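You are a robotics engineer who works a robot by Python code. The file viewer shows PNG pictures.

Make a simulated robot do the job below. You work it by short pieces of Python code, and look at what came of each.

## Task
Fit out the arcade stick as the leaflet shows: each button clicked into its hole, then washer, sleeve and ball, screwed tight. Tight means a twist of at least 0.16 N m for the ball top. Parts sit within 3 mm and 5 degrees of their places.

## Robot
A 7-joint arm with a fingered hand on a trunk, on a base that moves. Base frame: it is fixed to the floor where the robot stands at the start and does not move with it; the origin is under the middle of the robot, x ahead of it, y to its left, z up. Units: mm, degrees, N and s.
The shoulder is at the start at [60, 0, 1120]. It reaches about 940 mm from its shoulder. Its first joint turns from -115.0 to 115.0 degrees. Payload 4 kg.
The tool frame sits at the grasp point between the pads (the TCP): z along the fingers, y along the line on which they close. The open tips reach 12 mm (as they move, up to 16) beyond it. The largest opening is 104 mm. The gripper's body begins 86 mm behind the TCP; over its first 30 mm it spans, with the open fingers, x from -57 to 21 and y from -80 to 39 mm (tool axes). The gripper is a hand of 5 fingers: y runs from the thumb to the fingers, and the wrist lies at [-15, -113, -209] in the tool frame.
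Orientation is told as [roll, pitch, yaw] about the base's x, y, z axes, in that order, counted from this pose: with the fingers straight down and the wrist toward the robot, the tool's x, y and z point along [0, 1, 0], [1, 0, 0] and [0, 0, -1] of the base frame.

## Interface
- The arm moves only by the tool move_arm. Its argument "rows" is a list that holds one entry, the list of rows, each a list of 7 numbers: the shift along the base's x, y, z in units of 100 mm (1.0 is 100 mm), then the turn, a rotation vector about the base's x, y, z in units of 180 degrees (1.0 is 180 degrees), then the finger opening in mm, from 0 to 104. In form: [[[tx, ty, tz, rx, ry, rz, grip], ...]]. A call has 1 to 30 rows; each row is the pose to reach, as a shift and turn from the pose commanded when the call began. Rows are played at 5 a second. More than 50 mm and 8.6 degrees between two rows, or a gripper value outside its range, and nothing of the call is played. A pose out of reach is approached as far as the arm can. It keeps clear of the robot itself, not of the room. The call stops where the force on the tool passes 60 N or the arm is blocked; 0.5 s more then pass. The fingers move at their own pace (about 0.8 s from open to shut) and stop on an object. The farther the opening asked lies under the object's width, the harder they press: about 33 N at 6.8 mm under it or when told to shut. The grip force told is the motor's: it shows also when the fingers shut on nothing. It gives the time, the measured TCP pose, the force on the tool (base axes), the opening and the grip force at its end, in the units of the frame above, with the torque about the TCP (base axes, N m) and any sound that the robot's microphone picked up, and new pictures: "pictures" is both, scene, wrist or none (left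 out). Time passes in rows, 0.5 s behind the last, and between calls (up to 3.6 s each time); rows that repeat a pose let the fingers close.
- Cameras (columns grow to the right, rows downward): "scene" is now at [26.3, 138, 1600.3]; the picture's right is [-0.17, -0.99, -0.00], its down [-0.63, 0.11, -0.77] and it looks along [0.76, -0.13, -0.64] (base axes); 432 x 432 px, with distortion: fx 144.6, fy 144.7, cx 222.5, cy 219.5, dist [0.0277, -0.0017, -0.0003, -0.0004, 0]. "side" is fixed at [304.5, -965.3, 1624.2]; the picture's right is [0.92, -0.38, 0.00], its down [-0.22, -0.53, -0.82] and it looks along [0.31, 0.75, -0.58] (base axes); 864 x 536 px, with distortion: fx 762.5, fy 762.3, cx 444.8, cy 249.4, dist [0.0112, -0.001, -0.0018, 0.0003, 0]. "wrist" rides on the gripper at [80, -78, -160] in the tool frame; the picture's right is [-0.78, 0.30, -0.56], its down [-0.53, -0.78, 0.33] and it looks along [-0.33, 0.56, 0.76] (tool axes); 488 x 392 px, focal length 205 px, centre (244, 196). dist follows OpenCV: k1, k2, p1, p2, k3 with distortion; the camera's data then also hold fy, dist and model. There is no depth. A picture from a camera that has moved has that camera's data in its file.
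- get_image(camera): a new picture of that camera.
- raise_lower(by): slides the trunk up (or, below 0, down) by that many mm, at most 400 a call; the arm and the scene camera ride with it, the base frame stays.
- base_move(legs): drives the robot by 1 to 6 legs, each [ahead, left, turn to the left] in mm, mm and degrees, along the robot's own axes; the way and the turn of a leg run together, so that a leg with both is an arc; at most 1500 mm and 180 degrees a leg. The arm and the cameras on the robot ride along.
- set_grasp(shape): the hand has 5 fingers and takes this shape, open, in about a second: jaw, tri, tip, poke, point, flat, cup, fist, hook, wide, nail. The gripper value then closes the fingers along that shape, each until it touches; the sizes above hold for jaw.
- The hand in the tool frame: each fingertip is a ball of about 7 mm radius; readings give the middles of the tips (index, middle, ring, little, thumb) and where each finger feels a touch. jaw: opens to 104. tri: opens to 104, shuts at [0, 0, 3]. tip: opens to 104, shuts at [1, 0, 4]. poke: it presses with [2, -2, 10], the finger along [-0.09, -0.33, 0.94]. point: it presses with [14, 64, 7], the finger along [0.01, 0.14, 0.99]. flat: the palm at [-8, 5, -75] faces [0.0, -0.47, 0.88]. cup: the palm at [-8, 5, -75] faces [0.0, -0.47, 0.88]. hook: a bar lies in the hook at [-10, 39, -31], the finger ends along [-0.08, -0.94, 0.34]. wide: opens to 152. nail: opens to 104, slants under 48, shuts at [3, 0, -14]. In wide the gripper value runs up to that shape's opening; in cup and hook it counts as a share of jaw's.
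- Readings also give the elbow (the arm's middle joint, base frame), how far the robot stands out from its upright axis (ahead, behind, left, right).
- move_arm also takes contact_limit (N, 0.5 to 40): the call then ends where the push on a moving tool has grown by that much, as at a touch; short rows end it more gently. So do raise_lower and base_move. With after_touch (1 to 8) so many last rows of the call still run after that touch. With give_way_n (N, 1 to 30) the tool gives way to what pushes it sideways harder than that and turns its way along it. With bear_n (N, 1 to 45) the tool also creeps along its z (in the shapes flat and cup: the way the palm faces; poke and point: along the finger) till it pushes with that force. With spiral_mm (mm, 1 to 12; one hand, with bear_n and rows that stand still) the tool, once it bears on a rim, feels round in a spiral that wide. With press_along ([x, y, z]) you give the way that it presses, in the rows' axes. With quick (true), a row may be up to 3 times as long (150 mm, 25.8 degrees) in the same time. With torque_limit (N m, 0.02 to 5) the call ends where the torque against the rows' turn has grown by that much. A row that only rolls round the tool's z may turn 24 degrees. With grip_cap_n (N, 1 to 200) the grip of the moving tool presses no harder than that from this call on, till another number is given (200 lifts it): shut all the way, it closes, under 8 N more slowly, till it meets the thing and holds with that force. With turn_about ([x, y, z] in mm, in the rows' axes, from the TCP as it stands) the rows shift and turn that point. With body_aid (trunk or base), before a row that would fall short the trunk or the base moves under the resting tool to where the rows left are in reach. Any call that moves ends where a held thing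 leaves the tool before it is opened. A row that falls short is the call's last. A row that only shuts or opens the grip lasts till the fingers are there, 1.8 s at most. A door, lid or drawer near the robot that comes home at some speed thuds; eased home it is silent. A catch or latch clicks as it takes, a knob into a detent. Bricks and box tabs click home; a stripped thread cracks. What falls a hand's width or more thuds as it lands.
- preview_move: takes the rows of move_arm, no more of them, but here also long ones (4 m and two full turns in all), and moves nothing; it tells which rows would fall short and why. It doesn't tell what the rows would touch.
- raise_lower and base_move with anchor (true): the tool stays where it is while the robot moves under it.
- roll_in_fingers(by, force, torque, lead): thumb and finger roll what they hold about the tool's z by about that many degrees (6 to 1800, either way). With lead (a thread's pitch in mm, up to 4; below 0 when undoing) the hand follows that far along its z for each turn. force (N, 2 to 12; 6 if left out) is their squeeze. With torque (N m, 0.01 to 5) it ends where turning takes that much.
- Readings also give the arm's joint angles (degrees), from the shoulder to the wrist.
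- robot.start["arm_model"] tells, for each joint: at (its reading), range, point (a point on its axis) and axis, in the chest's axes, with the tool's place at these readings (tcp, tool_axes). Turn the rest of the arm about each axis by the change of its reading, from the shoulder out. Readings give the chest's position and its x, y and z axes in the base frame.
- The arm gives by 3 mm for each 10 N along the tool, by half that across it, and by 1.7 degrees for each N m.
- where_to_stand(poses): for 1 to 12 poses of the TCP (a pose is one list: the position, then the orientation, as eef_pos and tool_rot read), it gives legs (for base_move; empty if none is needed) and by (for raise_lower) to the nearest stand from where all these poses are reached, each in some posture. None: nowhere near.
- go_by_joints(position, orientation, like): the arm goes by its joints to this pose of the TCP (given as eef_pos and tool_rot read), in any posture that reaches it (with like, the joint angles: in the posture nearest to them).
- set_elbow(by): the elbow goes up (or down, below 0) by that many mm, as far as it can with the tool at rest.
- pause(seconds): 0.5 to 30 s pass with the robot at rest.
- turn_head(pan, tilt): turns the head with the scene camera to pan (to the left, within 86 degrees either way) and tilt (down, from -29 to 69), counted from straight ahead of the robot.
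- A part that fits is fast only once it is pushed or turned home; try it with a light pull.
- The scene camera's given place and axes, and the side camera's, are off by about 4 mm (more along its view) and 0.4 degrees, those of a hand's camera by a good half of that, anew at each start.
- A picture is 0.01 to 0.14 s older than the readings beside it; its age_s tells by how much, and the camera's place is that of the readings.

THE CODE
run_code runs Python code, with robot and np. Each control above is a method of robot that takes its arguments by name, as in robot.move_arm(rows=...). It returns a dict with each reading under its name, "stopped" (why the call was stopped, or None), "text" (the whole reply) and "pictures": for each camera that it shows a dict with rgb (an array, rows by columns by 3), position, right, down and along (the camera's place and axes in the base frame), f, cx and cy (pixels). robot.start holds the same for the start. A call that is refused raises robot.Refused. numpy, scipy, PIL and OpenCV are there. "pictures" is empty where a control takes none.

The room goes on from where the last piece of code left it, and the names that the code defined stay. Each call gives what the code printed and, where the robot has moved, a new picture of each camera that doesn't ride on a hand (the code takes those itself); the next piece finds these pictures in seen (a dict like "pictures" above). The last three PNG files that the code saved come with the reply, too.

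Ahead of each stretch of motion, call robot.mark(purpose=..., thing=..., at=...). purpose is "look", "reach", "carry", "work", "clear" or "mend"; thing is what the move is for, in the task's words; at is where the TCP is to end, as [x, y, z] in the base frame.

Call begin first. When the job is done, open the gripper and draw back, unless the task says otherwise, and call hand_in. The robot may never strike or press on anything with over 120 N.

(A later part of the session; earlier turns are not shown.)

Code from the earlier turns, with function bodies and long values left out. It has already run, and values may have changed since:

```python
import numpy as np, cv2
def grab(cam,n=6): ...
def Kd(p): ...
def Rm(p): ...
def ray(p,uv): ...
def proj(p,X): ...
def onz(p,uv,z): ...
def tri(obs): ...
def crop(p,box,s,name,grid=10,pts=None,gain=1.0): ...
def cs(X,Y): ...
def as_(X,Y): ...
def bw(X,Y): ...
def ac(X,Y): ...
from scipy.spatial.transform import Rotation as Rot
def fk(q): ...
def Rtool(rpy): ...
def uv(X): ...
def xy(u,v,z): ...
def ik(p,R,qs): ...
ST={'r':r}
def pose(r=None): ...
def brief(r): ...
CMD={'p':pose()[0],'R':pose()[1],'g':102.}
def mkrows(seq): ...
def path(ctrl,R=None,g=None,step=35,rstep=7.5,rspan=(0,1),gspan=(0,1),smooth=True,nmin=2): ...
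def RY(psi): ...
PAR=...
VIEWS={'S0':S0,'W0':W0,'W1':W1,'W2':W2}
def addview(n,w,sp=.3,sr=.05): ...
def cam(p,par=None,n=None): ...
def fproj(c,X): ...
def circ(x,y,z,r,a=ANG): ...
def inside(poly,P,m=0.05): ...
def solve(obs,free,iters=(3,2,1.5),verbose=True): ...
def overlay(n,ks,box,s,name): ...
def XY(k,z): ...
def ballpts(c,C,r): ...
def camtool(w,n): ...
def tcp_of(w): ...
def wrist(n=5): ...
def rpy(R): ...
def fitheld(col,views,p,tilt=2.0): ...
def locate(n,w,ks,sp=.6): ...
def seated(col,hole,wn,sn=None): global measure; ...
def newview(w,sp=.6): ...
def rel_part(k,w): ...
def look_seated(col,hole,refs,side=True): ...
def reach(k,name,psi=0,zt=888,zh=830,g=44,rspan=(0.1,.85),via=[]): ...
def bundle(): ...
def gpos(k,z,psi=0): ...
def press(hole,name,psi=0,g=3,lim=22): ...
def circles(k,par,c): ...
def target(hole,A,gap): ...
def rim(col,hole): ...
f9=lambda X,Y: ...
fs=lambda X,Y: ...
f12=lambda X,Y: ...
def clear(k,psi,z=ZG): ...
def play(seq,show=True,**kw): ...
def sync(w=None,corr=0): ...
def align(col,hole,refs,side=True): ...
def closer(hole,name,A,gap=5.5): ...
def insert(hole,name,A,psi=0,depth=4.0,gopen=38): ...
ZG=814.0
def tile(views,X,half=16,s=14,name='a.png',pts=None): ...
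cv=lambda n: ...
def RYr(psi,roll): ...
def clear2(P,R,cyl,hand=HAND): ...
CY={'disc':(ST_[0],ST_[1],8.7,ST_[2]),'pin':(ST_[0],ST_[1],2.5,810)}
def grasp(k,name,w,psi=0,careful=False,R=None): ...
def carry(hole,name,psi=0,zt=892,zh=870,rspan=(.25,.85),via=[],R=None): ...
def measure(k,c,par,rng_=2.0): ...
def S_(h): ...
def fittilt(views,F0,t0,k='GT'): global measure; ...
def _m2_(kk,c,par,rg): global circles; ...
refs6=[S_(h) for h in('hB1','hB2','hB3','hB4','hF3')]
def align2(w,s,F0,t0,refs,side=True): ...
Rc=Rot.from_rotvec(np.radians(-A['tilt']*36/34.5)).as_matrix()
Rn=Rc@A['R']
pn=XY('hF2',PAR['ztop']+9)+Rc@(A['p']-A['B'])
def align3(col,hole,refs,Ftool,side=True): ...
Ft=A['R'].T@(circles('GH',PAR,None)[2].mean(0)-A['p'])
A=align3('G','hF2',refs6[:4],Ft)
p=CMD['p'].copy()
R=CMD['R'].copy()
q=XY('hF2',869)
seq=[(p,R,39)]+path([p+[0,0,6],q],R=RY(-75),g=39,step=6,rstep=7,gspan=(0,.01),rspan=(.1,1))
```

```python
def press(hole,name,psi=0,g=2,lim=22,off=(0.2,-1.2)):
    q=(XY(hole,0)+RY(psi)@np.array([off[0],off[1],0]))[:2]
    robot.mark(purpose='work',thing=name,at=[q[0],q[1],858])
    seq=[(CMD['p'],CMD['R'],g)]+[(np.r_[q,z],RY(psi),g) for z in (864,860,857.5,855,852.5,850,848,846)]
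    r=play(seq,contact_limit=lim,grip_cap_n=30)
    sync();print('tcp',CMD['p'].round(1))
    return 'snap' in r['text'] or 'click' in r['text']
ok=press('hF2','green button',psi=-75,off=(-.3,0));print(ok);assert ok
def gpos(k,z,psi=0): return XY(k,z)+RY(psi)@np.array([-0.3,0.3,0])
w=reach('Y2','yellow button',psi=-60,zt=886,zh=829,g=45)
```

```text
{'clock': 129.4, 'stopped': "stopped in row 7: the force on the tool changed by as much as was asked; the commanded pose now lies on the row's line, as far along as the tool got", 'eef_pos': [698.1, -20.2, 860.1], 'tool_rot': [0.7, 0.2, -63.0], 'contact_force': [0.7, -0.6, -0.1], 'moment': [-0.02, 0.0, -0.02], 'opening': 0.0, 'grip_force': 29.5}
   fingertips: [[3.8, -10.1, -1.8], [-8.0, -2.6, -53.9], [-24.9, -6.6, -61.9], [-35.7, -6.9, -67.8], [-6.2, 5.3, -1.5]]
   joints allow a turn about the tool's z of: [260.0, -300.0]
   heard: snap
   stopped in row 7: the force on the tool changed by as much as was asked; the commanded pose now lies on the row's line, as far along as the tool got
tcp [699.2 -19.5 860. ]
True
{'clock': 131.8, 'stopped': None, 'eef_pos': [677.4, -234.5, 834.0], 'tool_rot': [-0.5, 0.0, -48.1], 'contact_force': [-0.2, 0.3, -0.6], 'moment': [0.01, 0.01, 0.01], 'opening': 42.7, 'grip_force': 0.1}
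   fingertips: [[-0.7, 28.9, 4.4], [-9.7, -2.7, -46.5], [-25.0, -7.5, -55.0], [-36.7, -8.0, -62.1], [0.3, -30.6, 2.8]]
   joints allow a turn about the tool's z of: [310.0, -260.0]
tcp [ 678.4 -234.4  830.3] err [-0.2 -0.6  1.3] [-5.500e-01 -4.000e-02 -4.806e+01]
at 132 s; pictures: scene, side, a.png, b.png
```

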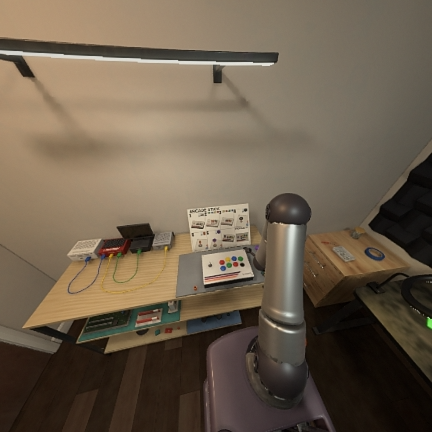

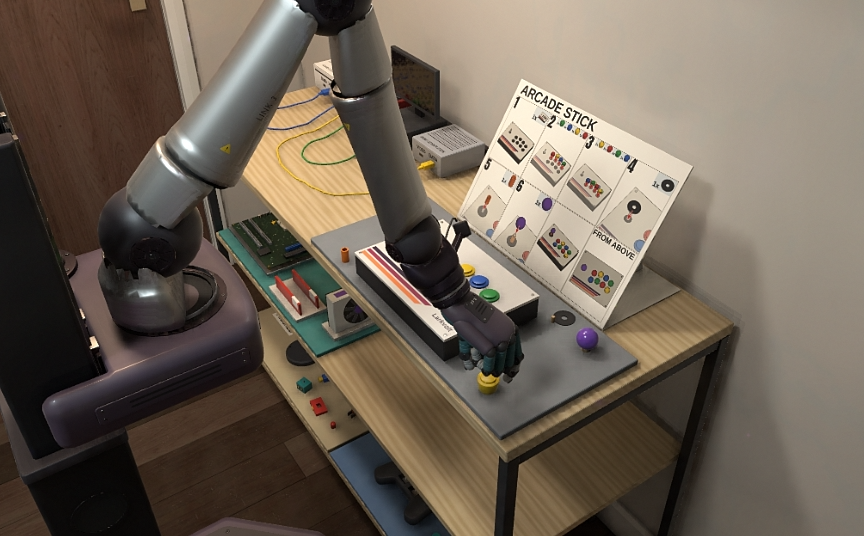

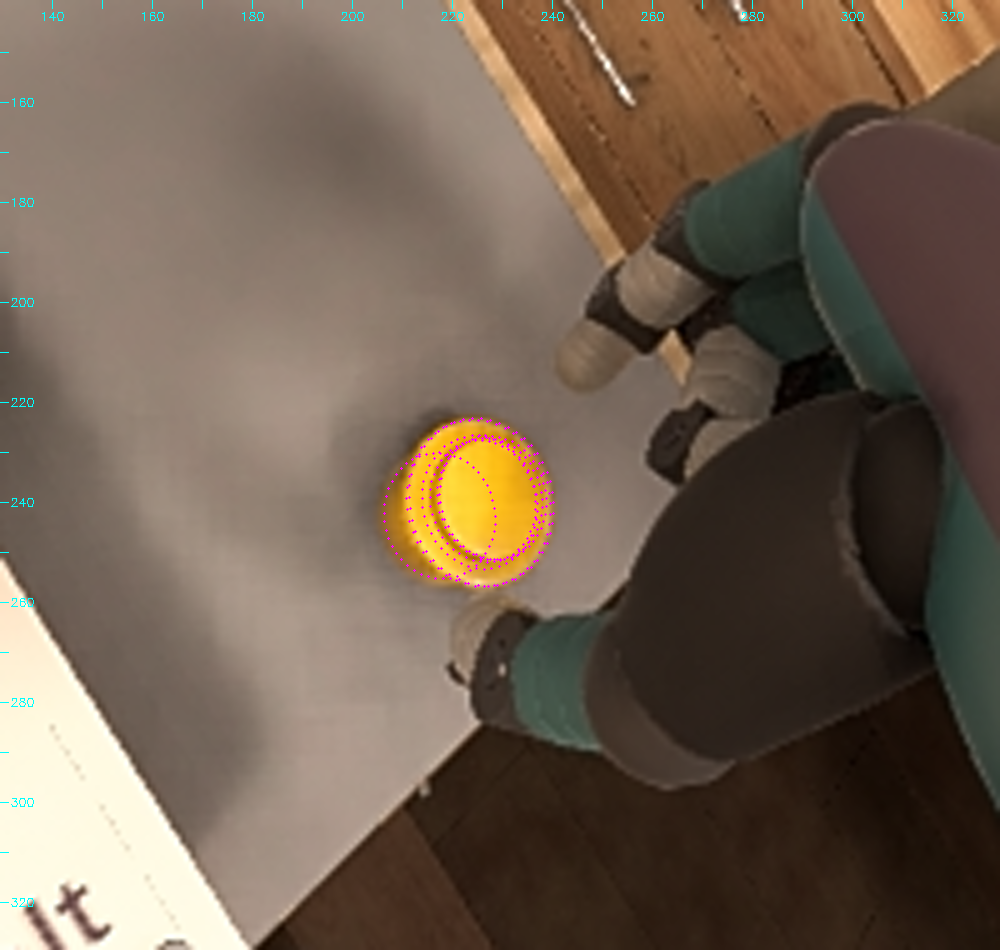

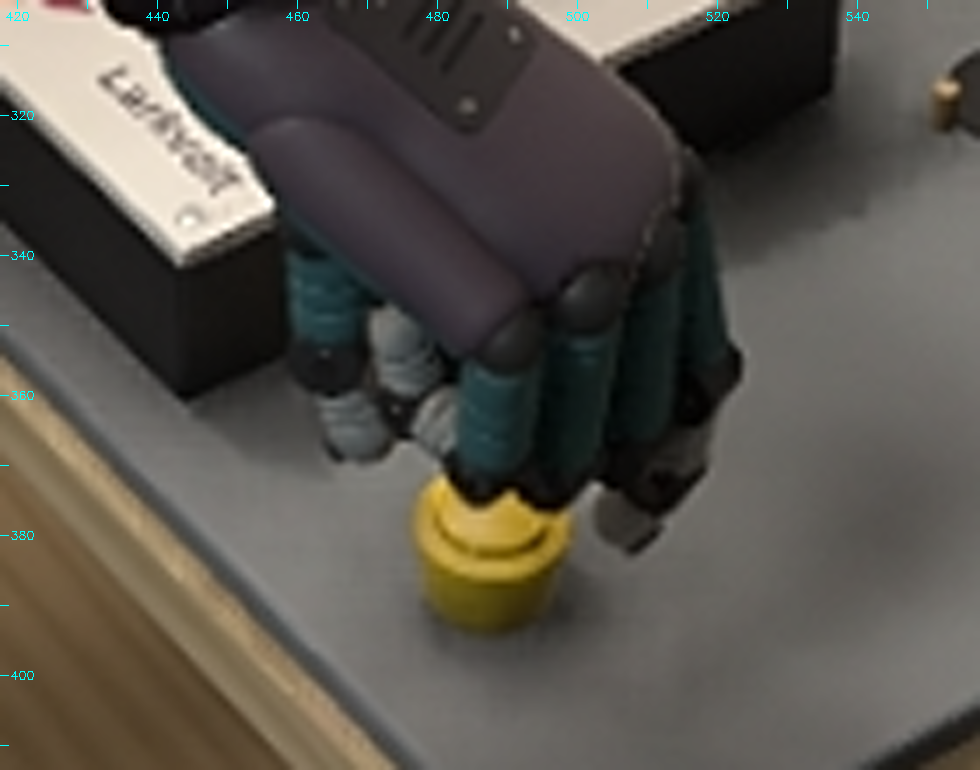

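```python
def grasp(k,name,w,psi=0,careful=False,R=None):
    d=rel_part(k,w);sync(w);R=RY(psi) if R is None else R;t=gpos(k,ZG,psi)+d
    robot.mark(purpose='reach',thing=name,at=list(t))
    g=CMD['g'];h=CMD['p'][2]-t[2]
    seq=[(t+[0,0,h*.6],R,g),(t+[0,0,h*.25],R,g),(t,R,g)]
    r=play(seq+[(t,R,0)],grip_cap_n=9)
    sync();print('err',(ST['m']-t).round(1))
    assert 23<r['opening']<35 and not r['stopped']
grasp('Y2','yellow button',w,psi=-60)
carry('hF4','yellow button',psi=-60,zh=870)
refs4=[S_(h) for h in('hB2','hB3','hB4','hF3')]
A=align('Y','hF4',refs4)
```

```text
V37 {'Y2_t': (90, 0.2)}
seen offset [0.05 0.83 0.  ]
{'clock': 134.3, 'stopped': None, 'eef_pos': [677.1, -232.9, 817.0], 'tool_rot': [0.0, -0.4, -48.1], 'contact_force': [-0.7, 0.6, -0.3], 'moment': [-0.01, -0.03, 0.0], 'opening': 27.3, 'grip_force': 9.4}
   fingertips: [[0.2, 21.5, 4.2], [-8.1, -2.7, -53.5], [-24.3, -6.5, -60.3], [-36.3, -8.1, -66.7], [0.0, -21.9, 3.2]]
   touch: [[1.5, 16.9, 4.8], -, -, -, [0.4, -16.2, 2.7]]
   joints allow a turn about the tool's z of: [310.0, -260.0]
err [-0.6 -0.4  0.5]
{'clock': 136.5, 'stopped': None, 'eef_pos': [704.9, -98.2, 870.6], 'tool_rot': [0.0, -0.1, -48.3], 'contact_force': [-0.4, 0.4, -0.1], 'moment': [-0.02, 0.0, 0.04], 'opening': 27.2, 'grip_force': 8.9}
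   fingertips: [[0.2, 21.5, 4.2], [-7.4, -2.8, -58.1], [-25.0, -5.2, -65.0], [-36.7, -5.5, -70.4], [0.0, -20.1, 3.0]]
   touch: [[0.3, 16.5, 4.5], -, -, -, [1.0, -16.4, 2.8]]
   joints allow a turn about the tool's z of: [290.0, -270.0]
err [-1.3  1.1 -0.6] [  0.1   -0.1  -48.26]
V38 {'Y_hB2': (88, 0.2), 'B_hB3': (76, 0.29), 'G_hB4': (75, 0.3), 'R_hF3': (77, 0.2)}
view corr [ 1.   -0.73 -0.06]
V38 {'YH': (84, 0.14)}
V38s {'YH': (39, 0.19)}
bottom [708.17 -97.62 847.62] flange [708.49 -98.31 864.93] tilt 2.3 1.1
to go [-0.6  -1.04]
at 136 s; pictures: scene, side, a.png, b.png
```

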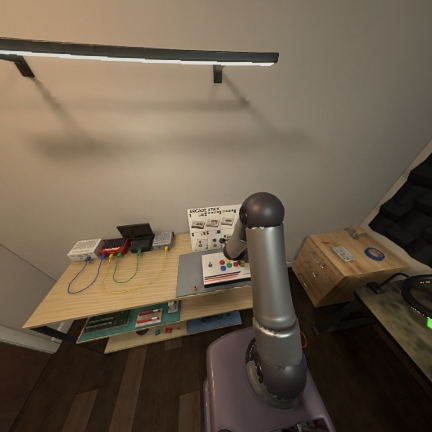

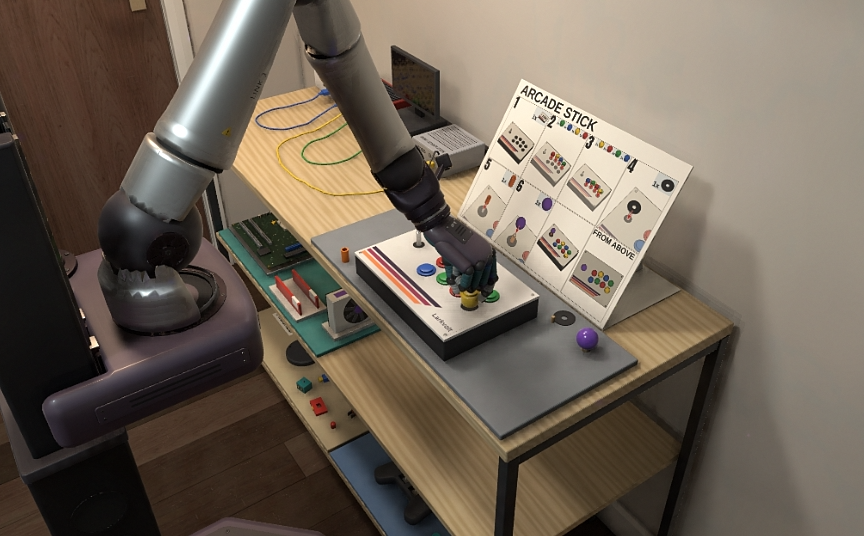

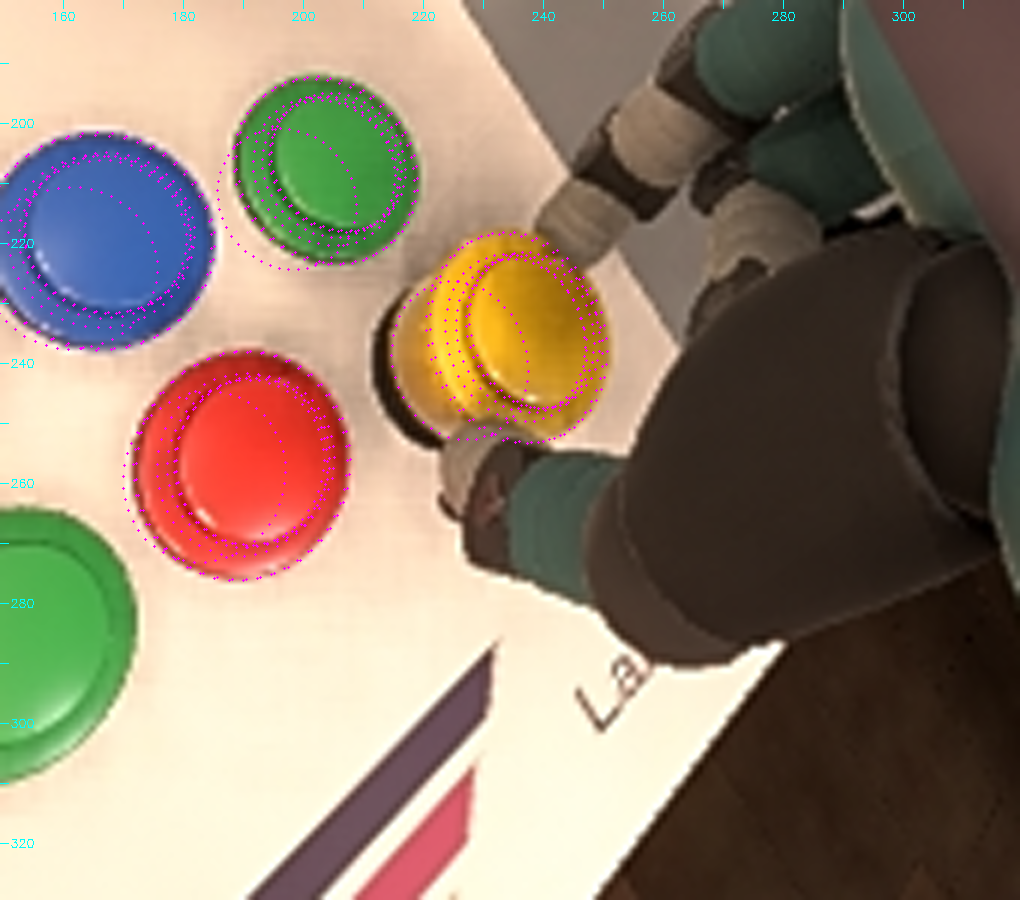

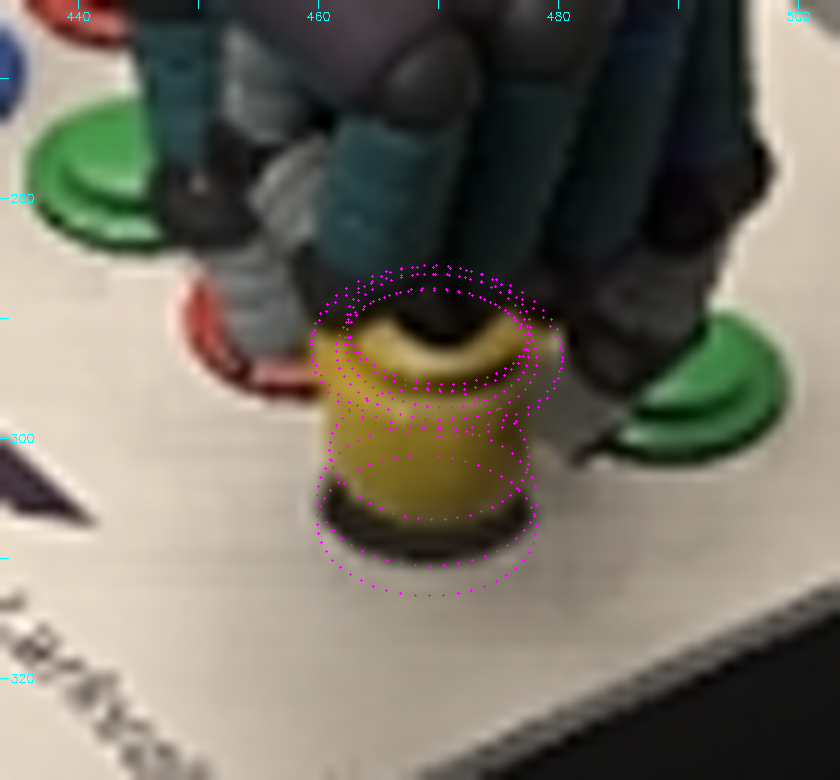

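```python
p,R=target('hF4',A,-5.5)
robot.mark(purpose='carry',thing='yellow button',at=list(p))
r=play([(p+[0,0,z],R,0) for z in (10,7.5,4.5,2,0)],contact_limit=2.5);sync();e=ST['m']-p;print('err',e.round(1))
assert e[2]<2.0
p=CMD['p'].copy();q=gpos('hF4',868,-60)
robot.mark(purpose='work',thing='yellow button',at=list(q))
play([(p,CMD['R'],40),(p+[0,0,4],CMD['R'],40),(q,RY(-60),40)],show=False);sync()
look_seated('Y','hF4',refs4)
```

```text
{'clock': 137.9, 'stopped': None, 'eef_pos': [703.8, -97.1, 858.0], 'tool_rot': [-0.6, -1.8, -48.2], 'contact_force': [1.0, -0.1, -0.4], 'moment': [-0.03, 0.01, -0.02], 'opening': 25.3, 'grip_force': 9.1}
   fingertips: [[0.2, 21.5, 4.2], [-7.4, -2.8, -58.1], [-25.4, -5.1, -65.8], [-36.7, -6.0, -71.9], [-0.9, -21.6, 2.6]]
   touch: [[0.4, 16.5, 4.2], -, -, -, [-0.4, -15.7, 2.6]]
   joints allow a turn about the tool's z of: [290.0, -280.0]
err [ 0.5  1.2 -0.3]
V39 {'YI': (68, 0.2)}
V39s {'YI': (43, 0.12)}
hF4 dx dy 0.18 0.17 rim above panel 2.39
at 140 s; pictures: scene, side, a.png, b.png
```

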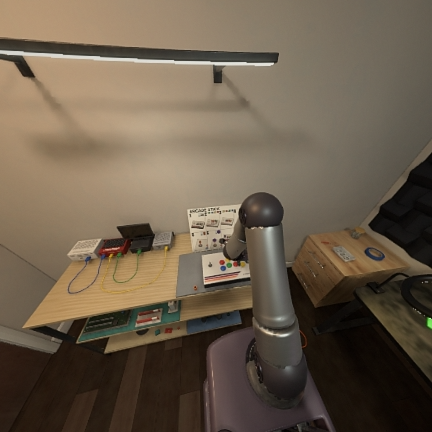

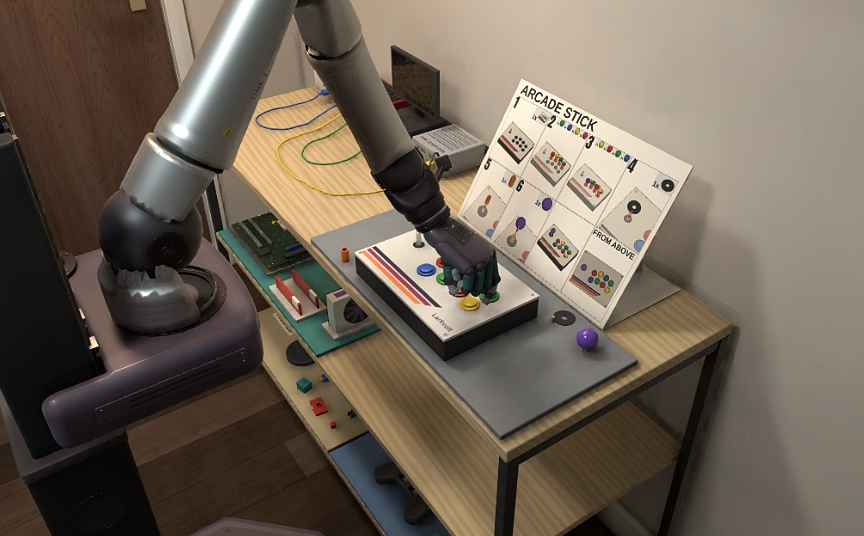

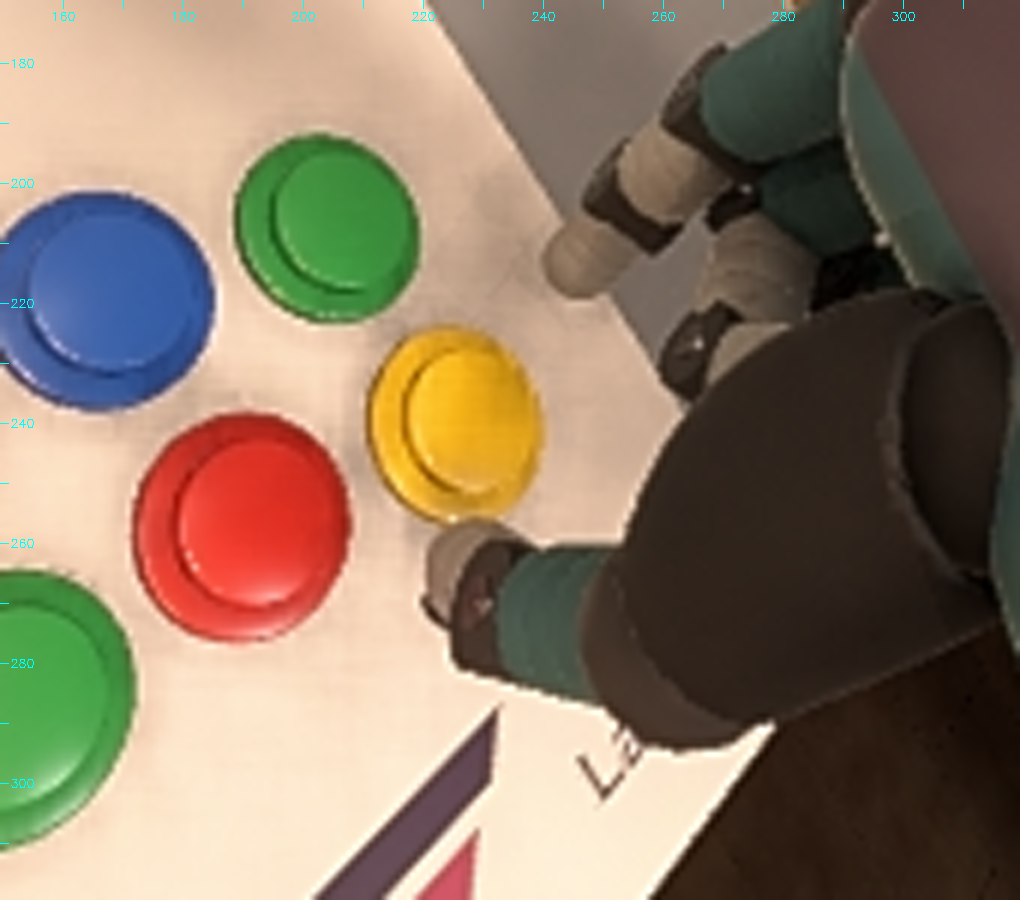

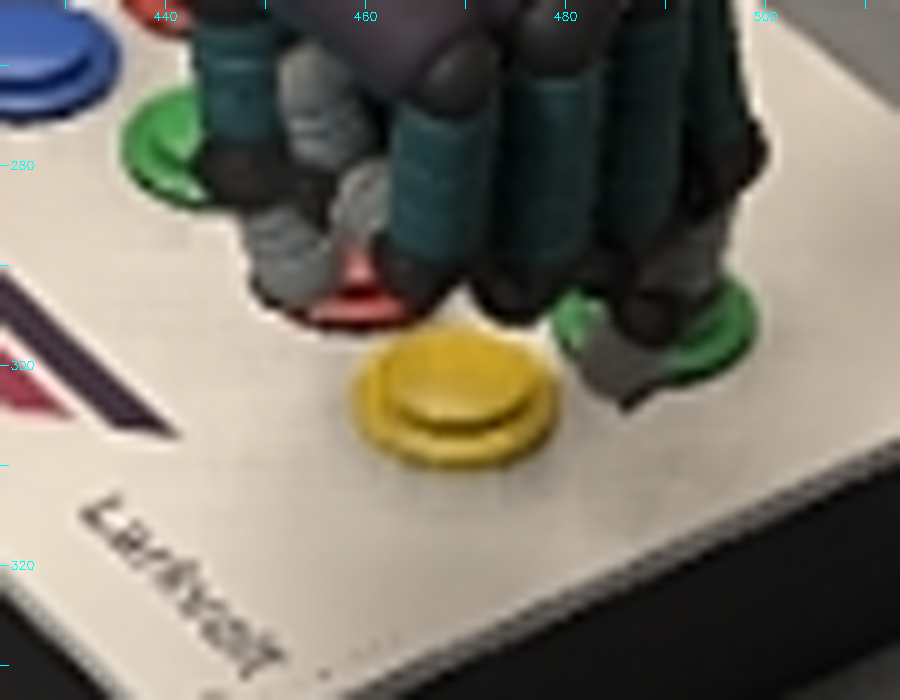

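```python
ok=press('hF4','yellow button',psi=-60,g=5,off=(-.3,0));print(ok);assert ok
p0=CMD['p'].copy();t=XY('washer',864)
robot.mark(purpose='reach',thing='washer',at=list(XY('washer',795)))
r=play(path([np.r_[p0[:2],882],np.r_[t[:2],882],t],R=RY(-72),g=60,step=36,gspan=(.15,.9)))
r=robot.set_grasp(shape='nail');ST['r']=r;brief(r);CMD['g']=r['opening'];sync()
w=wrist(6);s=grab('side',6);nW=newview(w)
overlay(nW,['washer','ball'],(120,150,330,340),5,'a.png');crop(s,(470,210,640,370),6,'b.png')
```

```text
{'clock': 142.7, 'stopped': "stopped in row 8: the force on the tool changed by as much as was asked; the commanded pose now lies on the row's line, as far along as the tool got", 'eef_pos': [706.9, -98.8, 862.9], 'tool_rot': [0.2, -0.4, -48.3], 'contact_force': [-2.3, 2.5, 5.5], 'moment': [-0.01, -0.03, -0.01], 'opening': 5.4, 'grip_force': 0.0}
   fingertips: [[0.8, 9.1, 3.8], [-9.1, -3.0, -48.0], [-25.6, -7.8, -54.4], [-35.4, -7.9, -62.6], [-0.2, -11.0, 3.4]]
   touch: [[3.8, 11.7, 10.9], -, -, -, [1.1, -12.3, 12.0]]
   joints allow a turn about the tool's z of: [290.0, -280.0]
   heard: snap
   stopped in row 8: the force on the tool changed by as much as was asked; the commanded pose now lies on the row's line, as far along as the tool got
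tcp [707.  -98.8 860.8]
True
{'clock': 144.6, 'stopped': None, 'eef_pos': [866.4, -135.3, 865.3], 'tool_rot': [-0.1, 0.1, -59.9], 'contact_force': [1.1, -0.3, -0.3], 'moment': [-0.01, 0.05, -0.03], 'opening': 57.9, 'grip_force': 0.1}
   fingertips: [[-0.9, 37.3, 3.8], [-9.1, -3.0, -48.0], [-25.6, -7.8, -54.4], [-35.4, -7.9, -62.6], [0.4, -37.6, 3.4]]
   joints allow a turn about the tool's z of: [90.0, -60.0]
{'clock': 145.5, 'stopped': None, 'eef_pos': [866.8, -133.0, 864.1], 'tool_rot': [-0.2, 0.0, -60.4], 'contact_force': [-0.1, 0.3, -0.1], 'moment': [0.04, 0.0, 0.01], 'opening': 97.3, 'grip_force': 0.0}
   fingertips: [[1.1, 57.5, 1.4], [-9.1, -3.0, -48.0], [-25.6, -7.8, -54.4], [-35.4, -7.9, -62.6], [-0.1, -58.6, 2.2]]
at 146 s; pictures: scene, side, a.png, b.png
```

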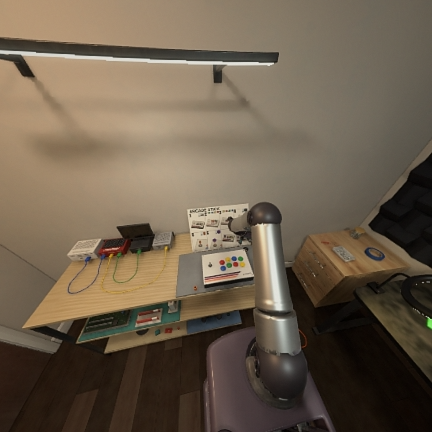

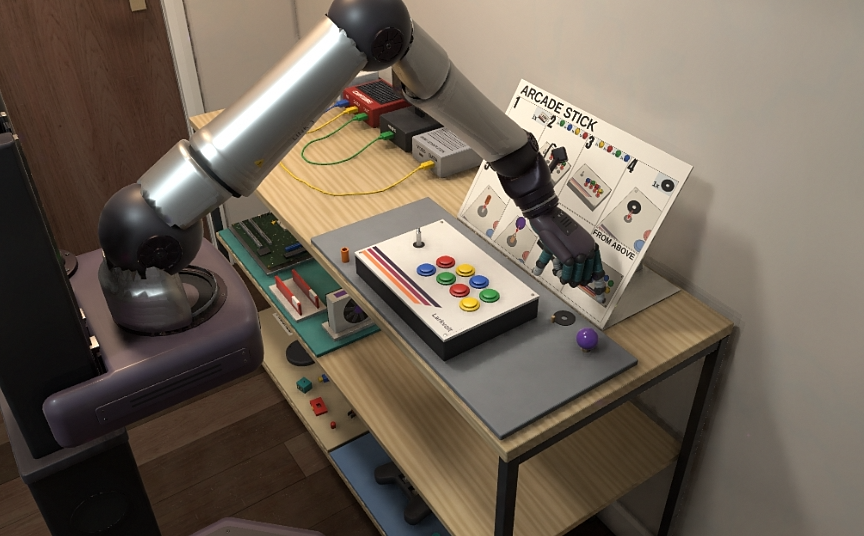

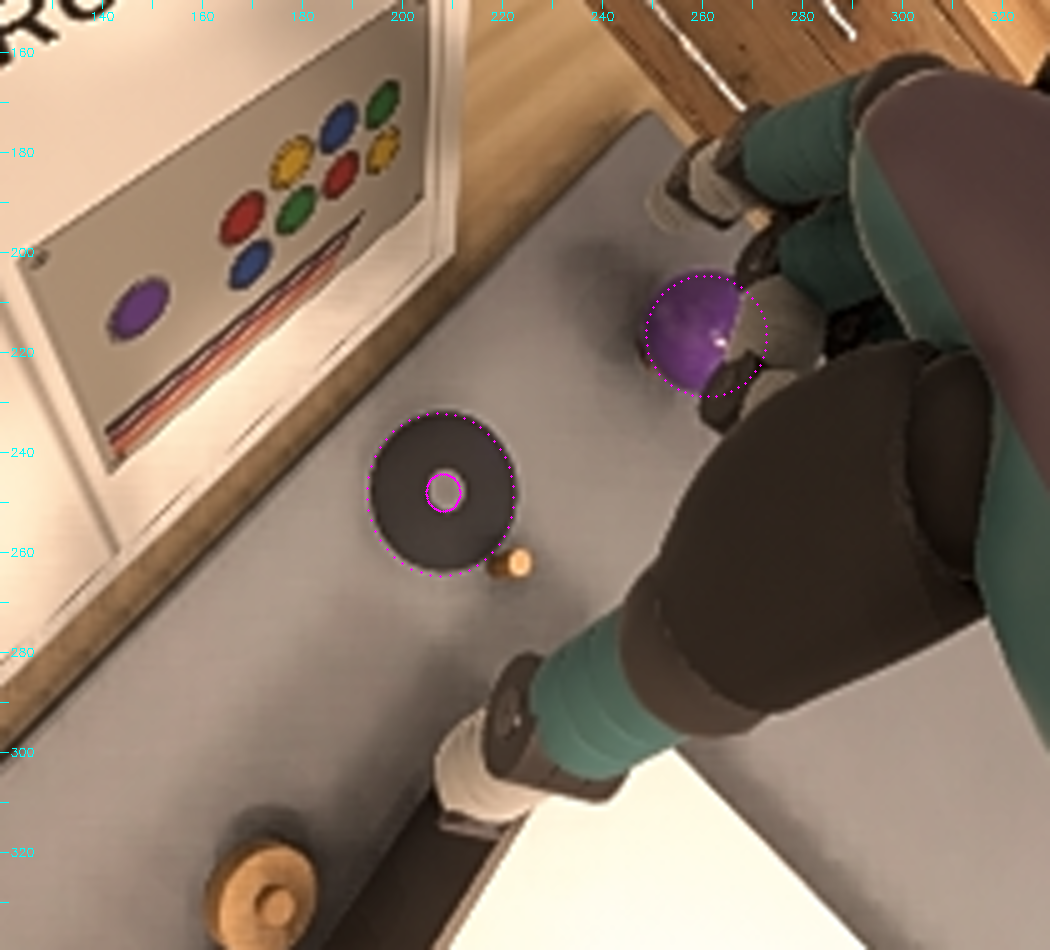

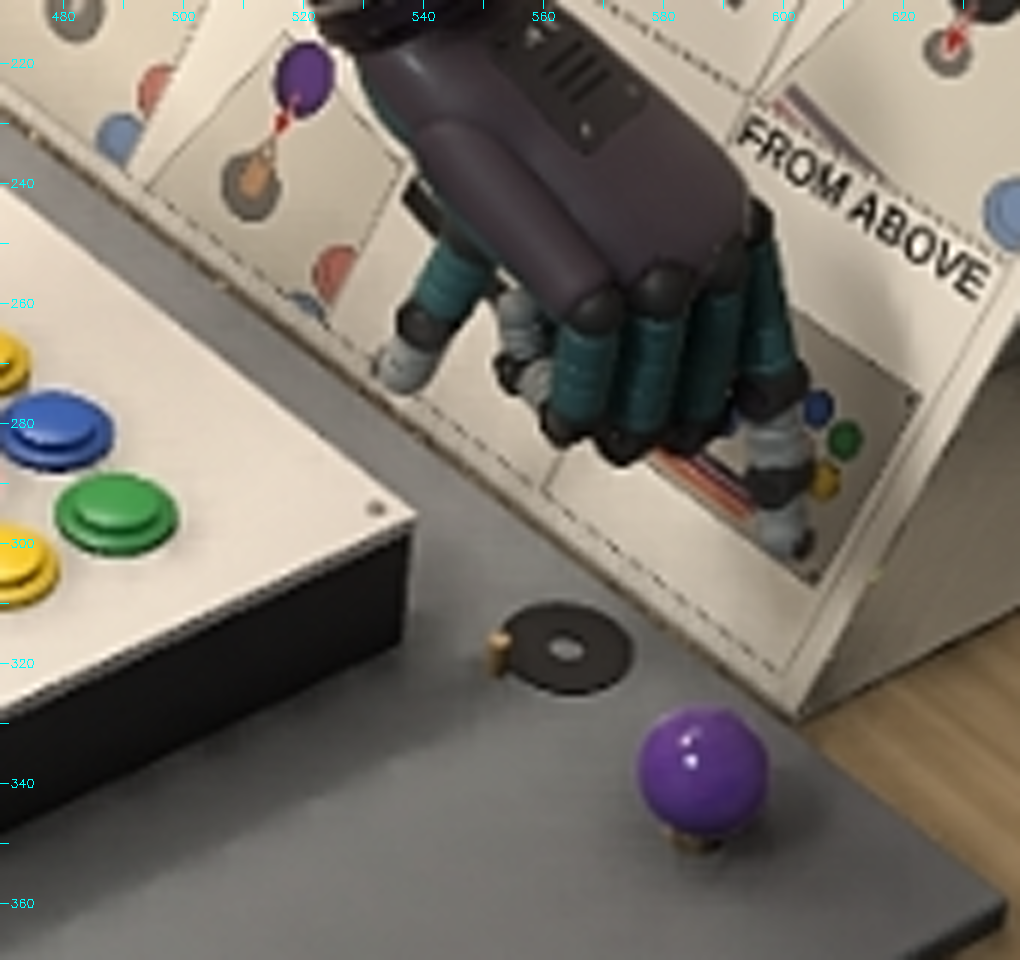

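```python
def rel_washer(w):
    n=newview(w);x0,y0=PAR['washerx'],PAR['washery']
    solve({n:['washer']},['washerx','washery'],iters=(3,2,1.5));X=XY('washer',PAR['zw']);PAR['washerx'],PAR['washery']=x0,y0
    print('washer seen at',X.round(2),'offset',(X-XY('washer',PAR['zw'])).round(2));return X
Xw=rel_washer(w)
HN={'idx':(1,31,2,8),'iDIP':(3,44,-3,8),'iPIP':(8,52,-28,9),'mPIP':(-9,32,-22,9),'mDIP':(-9,8,-28,8),'iMCP':(13,35,-70,12),'rPIP':(-27,24,-23,9),'lPIP':(-42,15,-35,8),'lDIP':(-39,-6,-42,7),'th':(0,-31,2,8),'thIP':(0,-42,-8,9),'thMP':(0,-46,-40,11),'palm':(-46,0,-75,12)}
bq=uv(XY('ball',0));CY2={'peg':(798,-306.2,3.3,803),'ball':(bq[0],bq[1],16.5,828),'disc':CY['disc']}
for psi in(-60,-66,-72,-78,-84): print(psi,clear2(XY('washer',797),RY(psi),CY2,HN))
t=np.r_[Xw[:2],820]
robot.mark(purpose='reach',thing='washer',at=[Xw[0],Xw[1],800])
seq=[(CMD['p']+[0,0,-3],RY(-72),70),(CMD['p']+[0,0,-7],RY(-72),48)]+[(np.r_[Xw[:2],z],RY(-72),48) for z in (850,840,830,823,820)]
r=play(seq);sync()
w=wrist(6);s=grab('side',6);Xw=rel_washer(w)
crop(w,(170,180,310,310),7,'a.png');crop(s,(510,250,620,350),9,'b.png')
```

```text
V41 {'washer': (95, 0.29)}
washer seen at [ 866.3  -136.19  791.71] offset [ 0.11 -1.12  0.  ]
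-60 [('CthMP', 4.2), ('CthIP', 8.2), ('pegth', 11.8), ('LiDIP', 13.1)]
-66 [('CthMP', 8.5), ('CthIP', 12.1), ('pegth', 14.1), ('LiDIP', 16.5)]
-72 [('CthMP', 13.0), ('CthIP', 16.2), ('pegth', 16.4), ('ballrPIP', 19.4)]
-78 [('CthMP', 17.7), ('pegth', 18.6), ('ClDIP', 19.0), ('pegmDIP', 19.9)]
-84 [('ClDIP', 14.9), ('balliPIP', 18.3), ('pegmDIP', 19.1), ('balliDIP', 19.7)]
{'clock': 147.9, 'stopped': None, 'eef_pos': [865.8, -138.7, 818.4], 'tool_rot': [-0.1, 0.0, -60.0], 'contact_force': [0.1, 0.1, -0.2], 'moment': [0.01, 0.01, 0.02], 'opening': 48.6, 'grip_force': 0.1}
   fingertips: [[0.9, 30.7, -13.8], [-9.1, -3.0, -48.0], [-25.6, -7.8, -54.4], [-37.1, -7.3, -62.4], [1.4, -31.4, -13.8]]
   joints allow a turn about the tool's z of: [90.0, -200.0]
V42 {'washer': (94, 0.2)}
washer seen at [ 864.28 -134.56  791.71] offset [-1.91  0.51  0.  ]
at 148 s; pictures: scene, side, a.png, b.png
```

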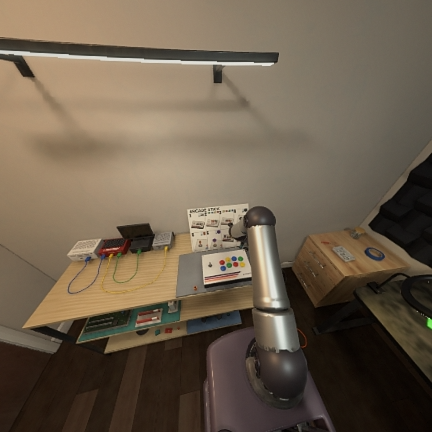

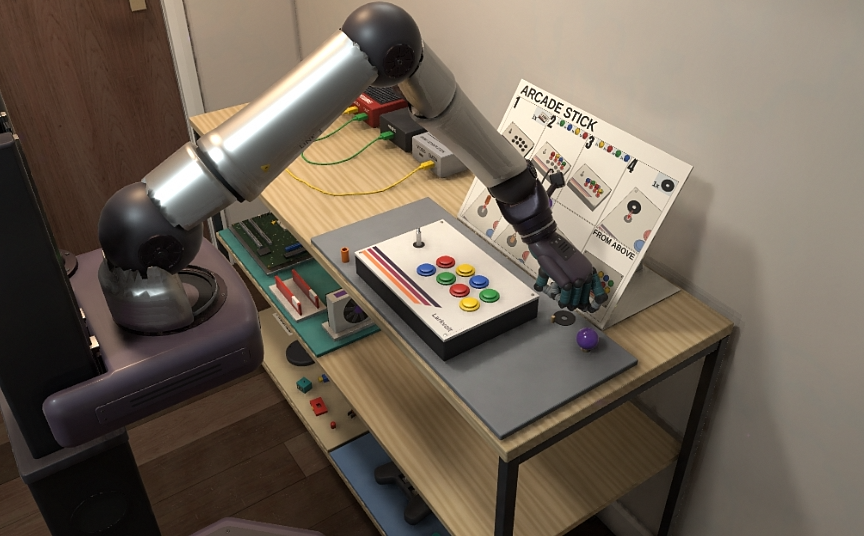

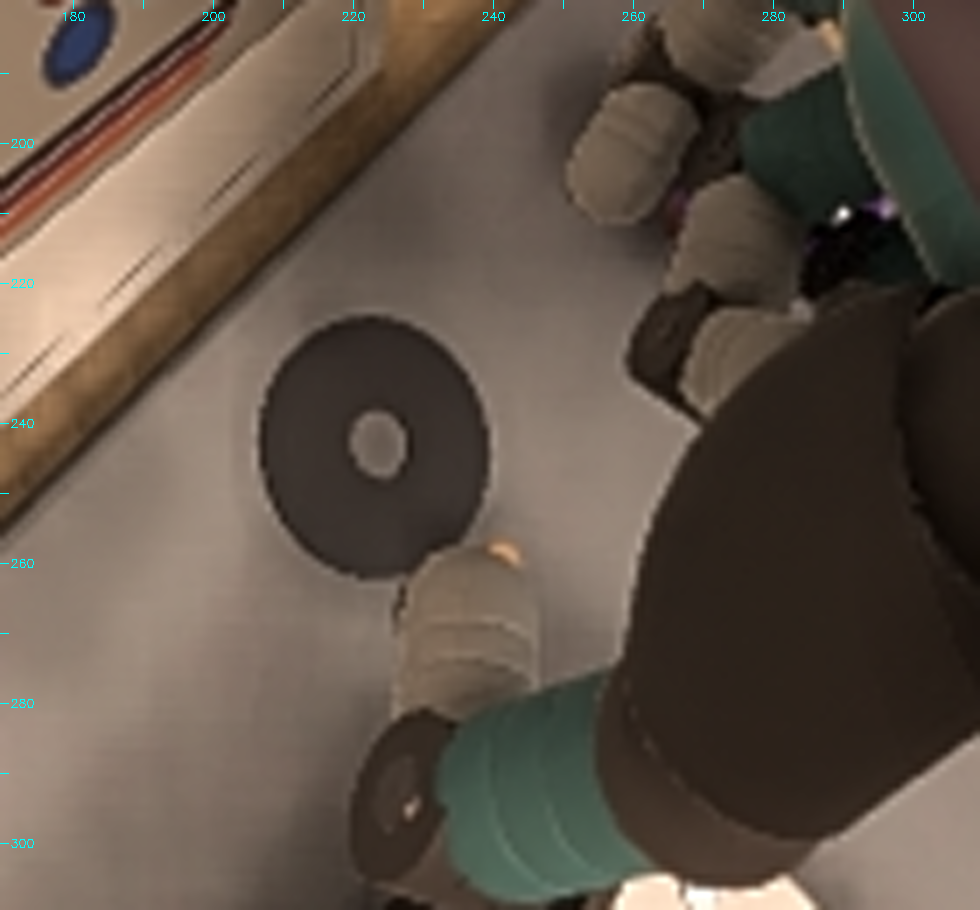

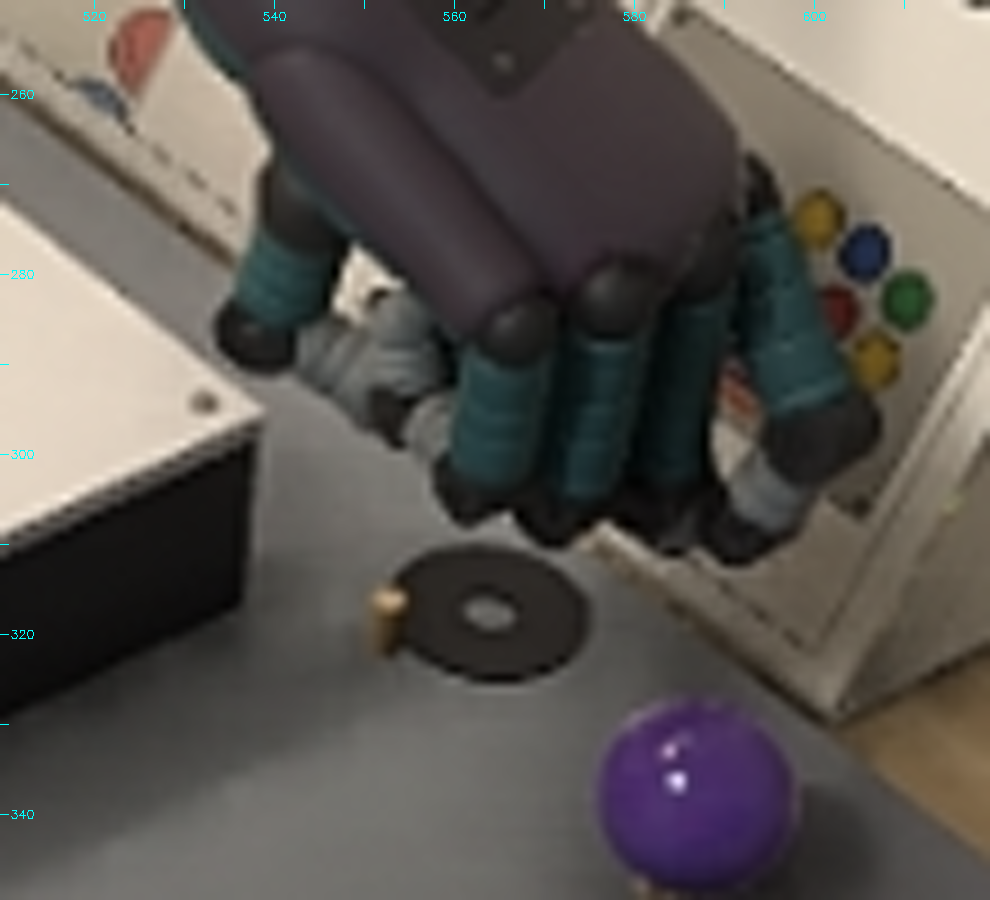

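```python
n=newview(w,1.2);solve({n:['washer']},[n+'_%d'%i for i in range(3)],iters=(3,2,1.5));corr=np.array([PAR[n+'_%d'%i] for i in range(3)]);print(corr.round(2),w['tp'].round(1));sync(w,corr)
Rw=RY(-72);mid=np.array([1.2,-0.3,0])
tw=(XY('washer',0)-Rw@mid)[:2]
robot.mark(purpose='reach',thing='washer',at=[tw[0],tw[1],784])
r=play([(np.r_[tw,z],Rw,48) for z in (812,804,797,792)],contact_limit=2.5);sync()
w=wrist(6);s=grab('side',6)
n=newview(w,1.2);solve({n:['washer']},[n+'_%d'%i for i in range(3)],iters=(3,2,1.5));corr=np.array([PAR[n+'_%d'%i] for i in range(3)]);sync(w,corr)
print(corr.round(2),'washer in tool',(CMD['R'].T@(XY('washer',PAR['zw'])-ST['m'])).round(1))
crop(w,(190,180,310,300),8,'a.png');crop(s,(510,260,620,360),9,'b.png')
```

```text
V43 {'washer': (94, 0.21)}
[ 1.89 -0.43  0.12] [ 865.4 -137.8  818.2]
{'clock': 149.5, 'stopped': None, 'eef_pos': [865.8, -136.6, 792.6], 'tool_rot': [0.3, -0.3, -59.8], 'contact_force': [-0.5, -0.2, -0.3], 'moment': [-0.03, 0.01, 0.02], 'opening': 48.8, 'grip_force': 0.0}
   fingertips: [[0.9, 30.7, -13.8], [-9.1, -3.0, -48.0], [-25.6, -7.8, -54.4], [-37.1, -7.3, -62.4], [1.4, -31.4, -13.8]]
   joints allow a turn about the tool's z of: [90.0, -190.0]
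V44 {'washer': (92, 0.21)}
[ 1.24 -0.45 -0.77] washer in tool [-0.5 -2.3  0.6]
at 149 s; pictures: scene, side, a.png, b.png
```

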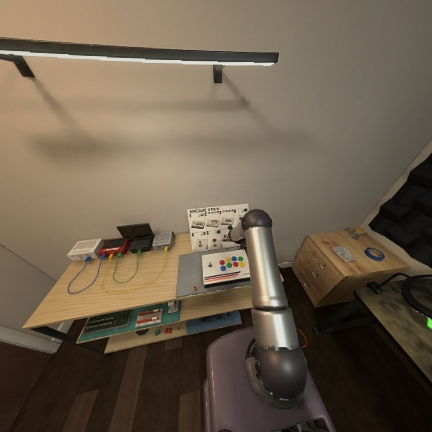

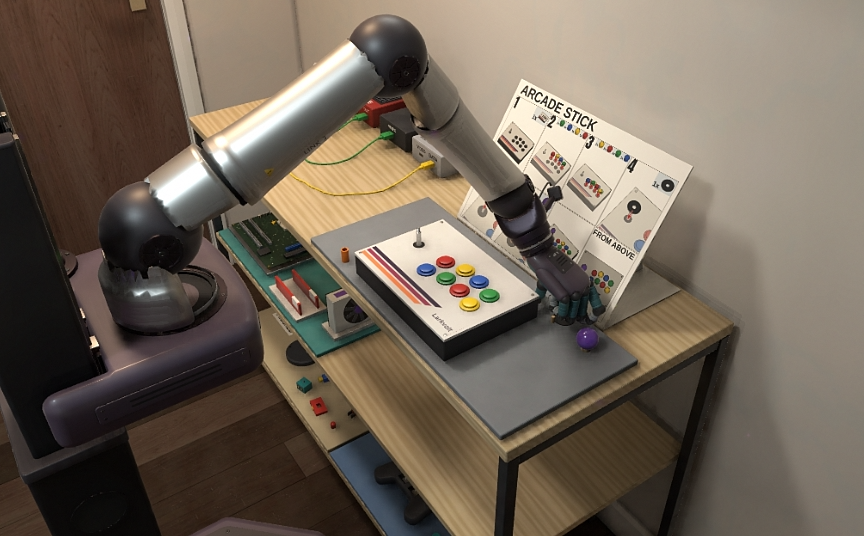

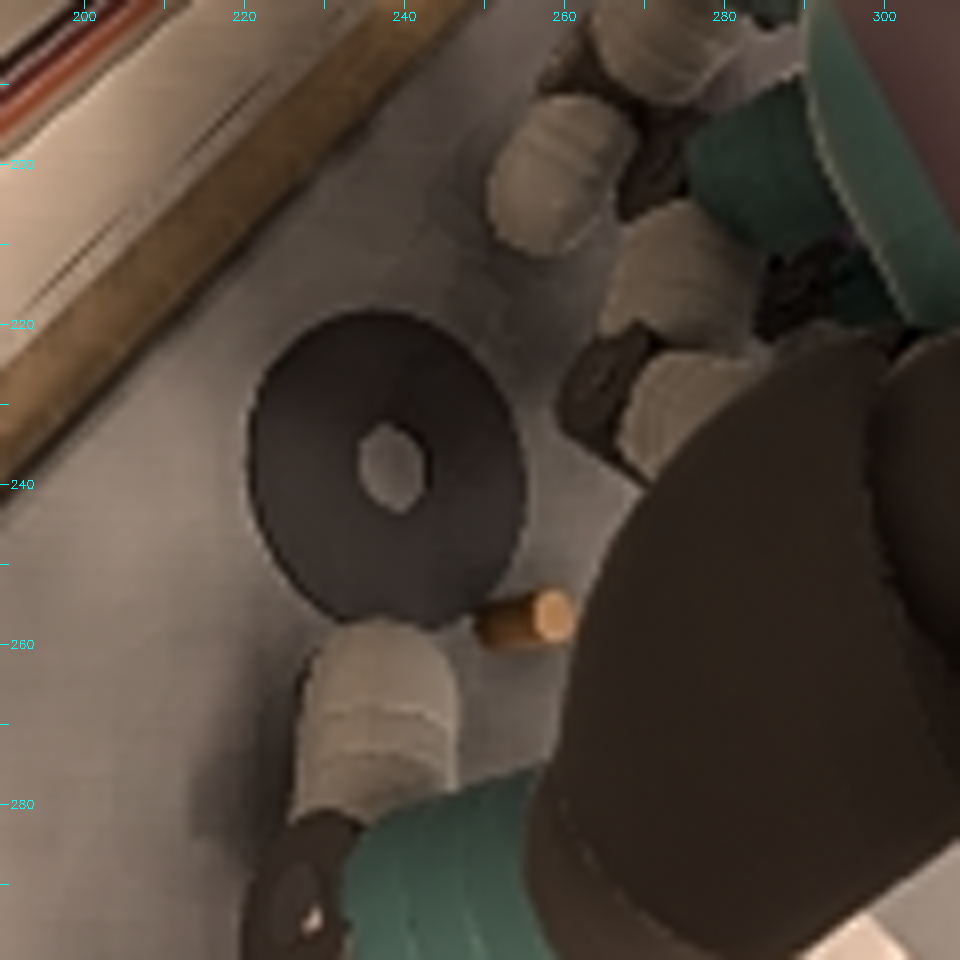

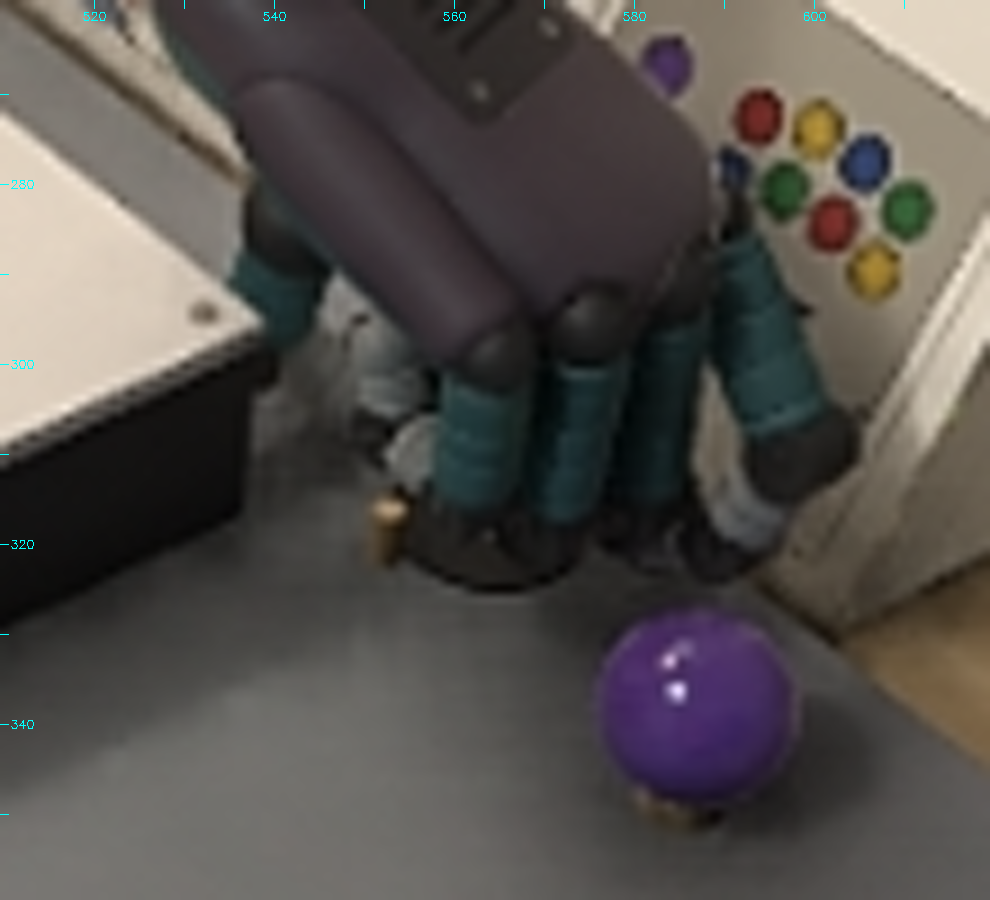

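```python
tw=(XY('washer',0)-Rw@np.array([1.6,-0.2,0]))[:2]+0.5*(CMD['p']-ST['m'])[:2]
robot.mark(purpose='reach',thing='washer',at=[tw[0],tw[1],784])
r=play([(np.r_[tw,z],Rw,48) for z in (789,787,785,783.5,782,780.5,779)],contact_limit=2.5)
w=wrist(5);crop(w,(190,180,310,300),8,'c.png')
n=newview(w,1.2);solve({n:['washer']},[n+'_%d'%i for i in range(3)],iters=(3,2,1.5));corr=np.array([PAR[n+'_%d'%i] for i in range(3)]);sync(w,corr)
wt=CMD['R'].T@(XY('washer',PAR['zw'])-ST['m']);print(ST['m'].round(1),'washer in tool',wt.round(1))
```

```text
{'clock': 151.2, 'stopped': "stopped in row 6: the force on the tool changed by as much as was asked; the commanded pose now lies on the row's line, as far along as the tool got", 'eef_pos': [861.9, -137.4, 787.0], 'tool_rot': [0.2, -0.2, -60.4], 'contact_force': [0.6, -0.5, -0.9], 'moment': [-0.03, -0.01, 0.0], 'opening': 48.4, 'grip_force': 0.0}
   fingertips: [[0.9, 30.7, -13.8], [-9.1, -3.0, -48.0], [-25.6, -7.8, -54.4], [-37.1, -7.3, -62.4], [0.3, -32.0, -13.8]]
   joints allow a turn about the tool's z of: [90.0, -200.0]
   stopped in row 6: the force on the tool changed by as much as was asked; the commanded pose now lies on the row's line, as far along as the tool got
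V45 {'washer': (95, 0.19)}
[ 864.7 -136.9  784.5] washer in tool [ 2.2 -0.8 -7.2]
at 151 s; pictures: scene, side, c.png
```

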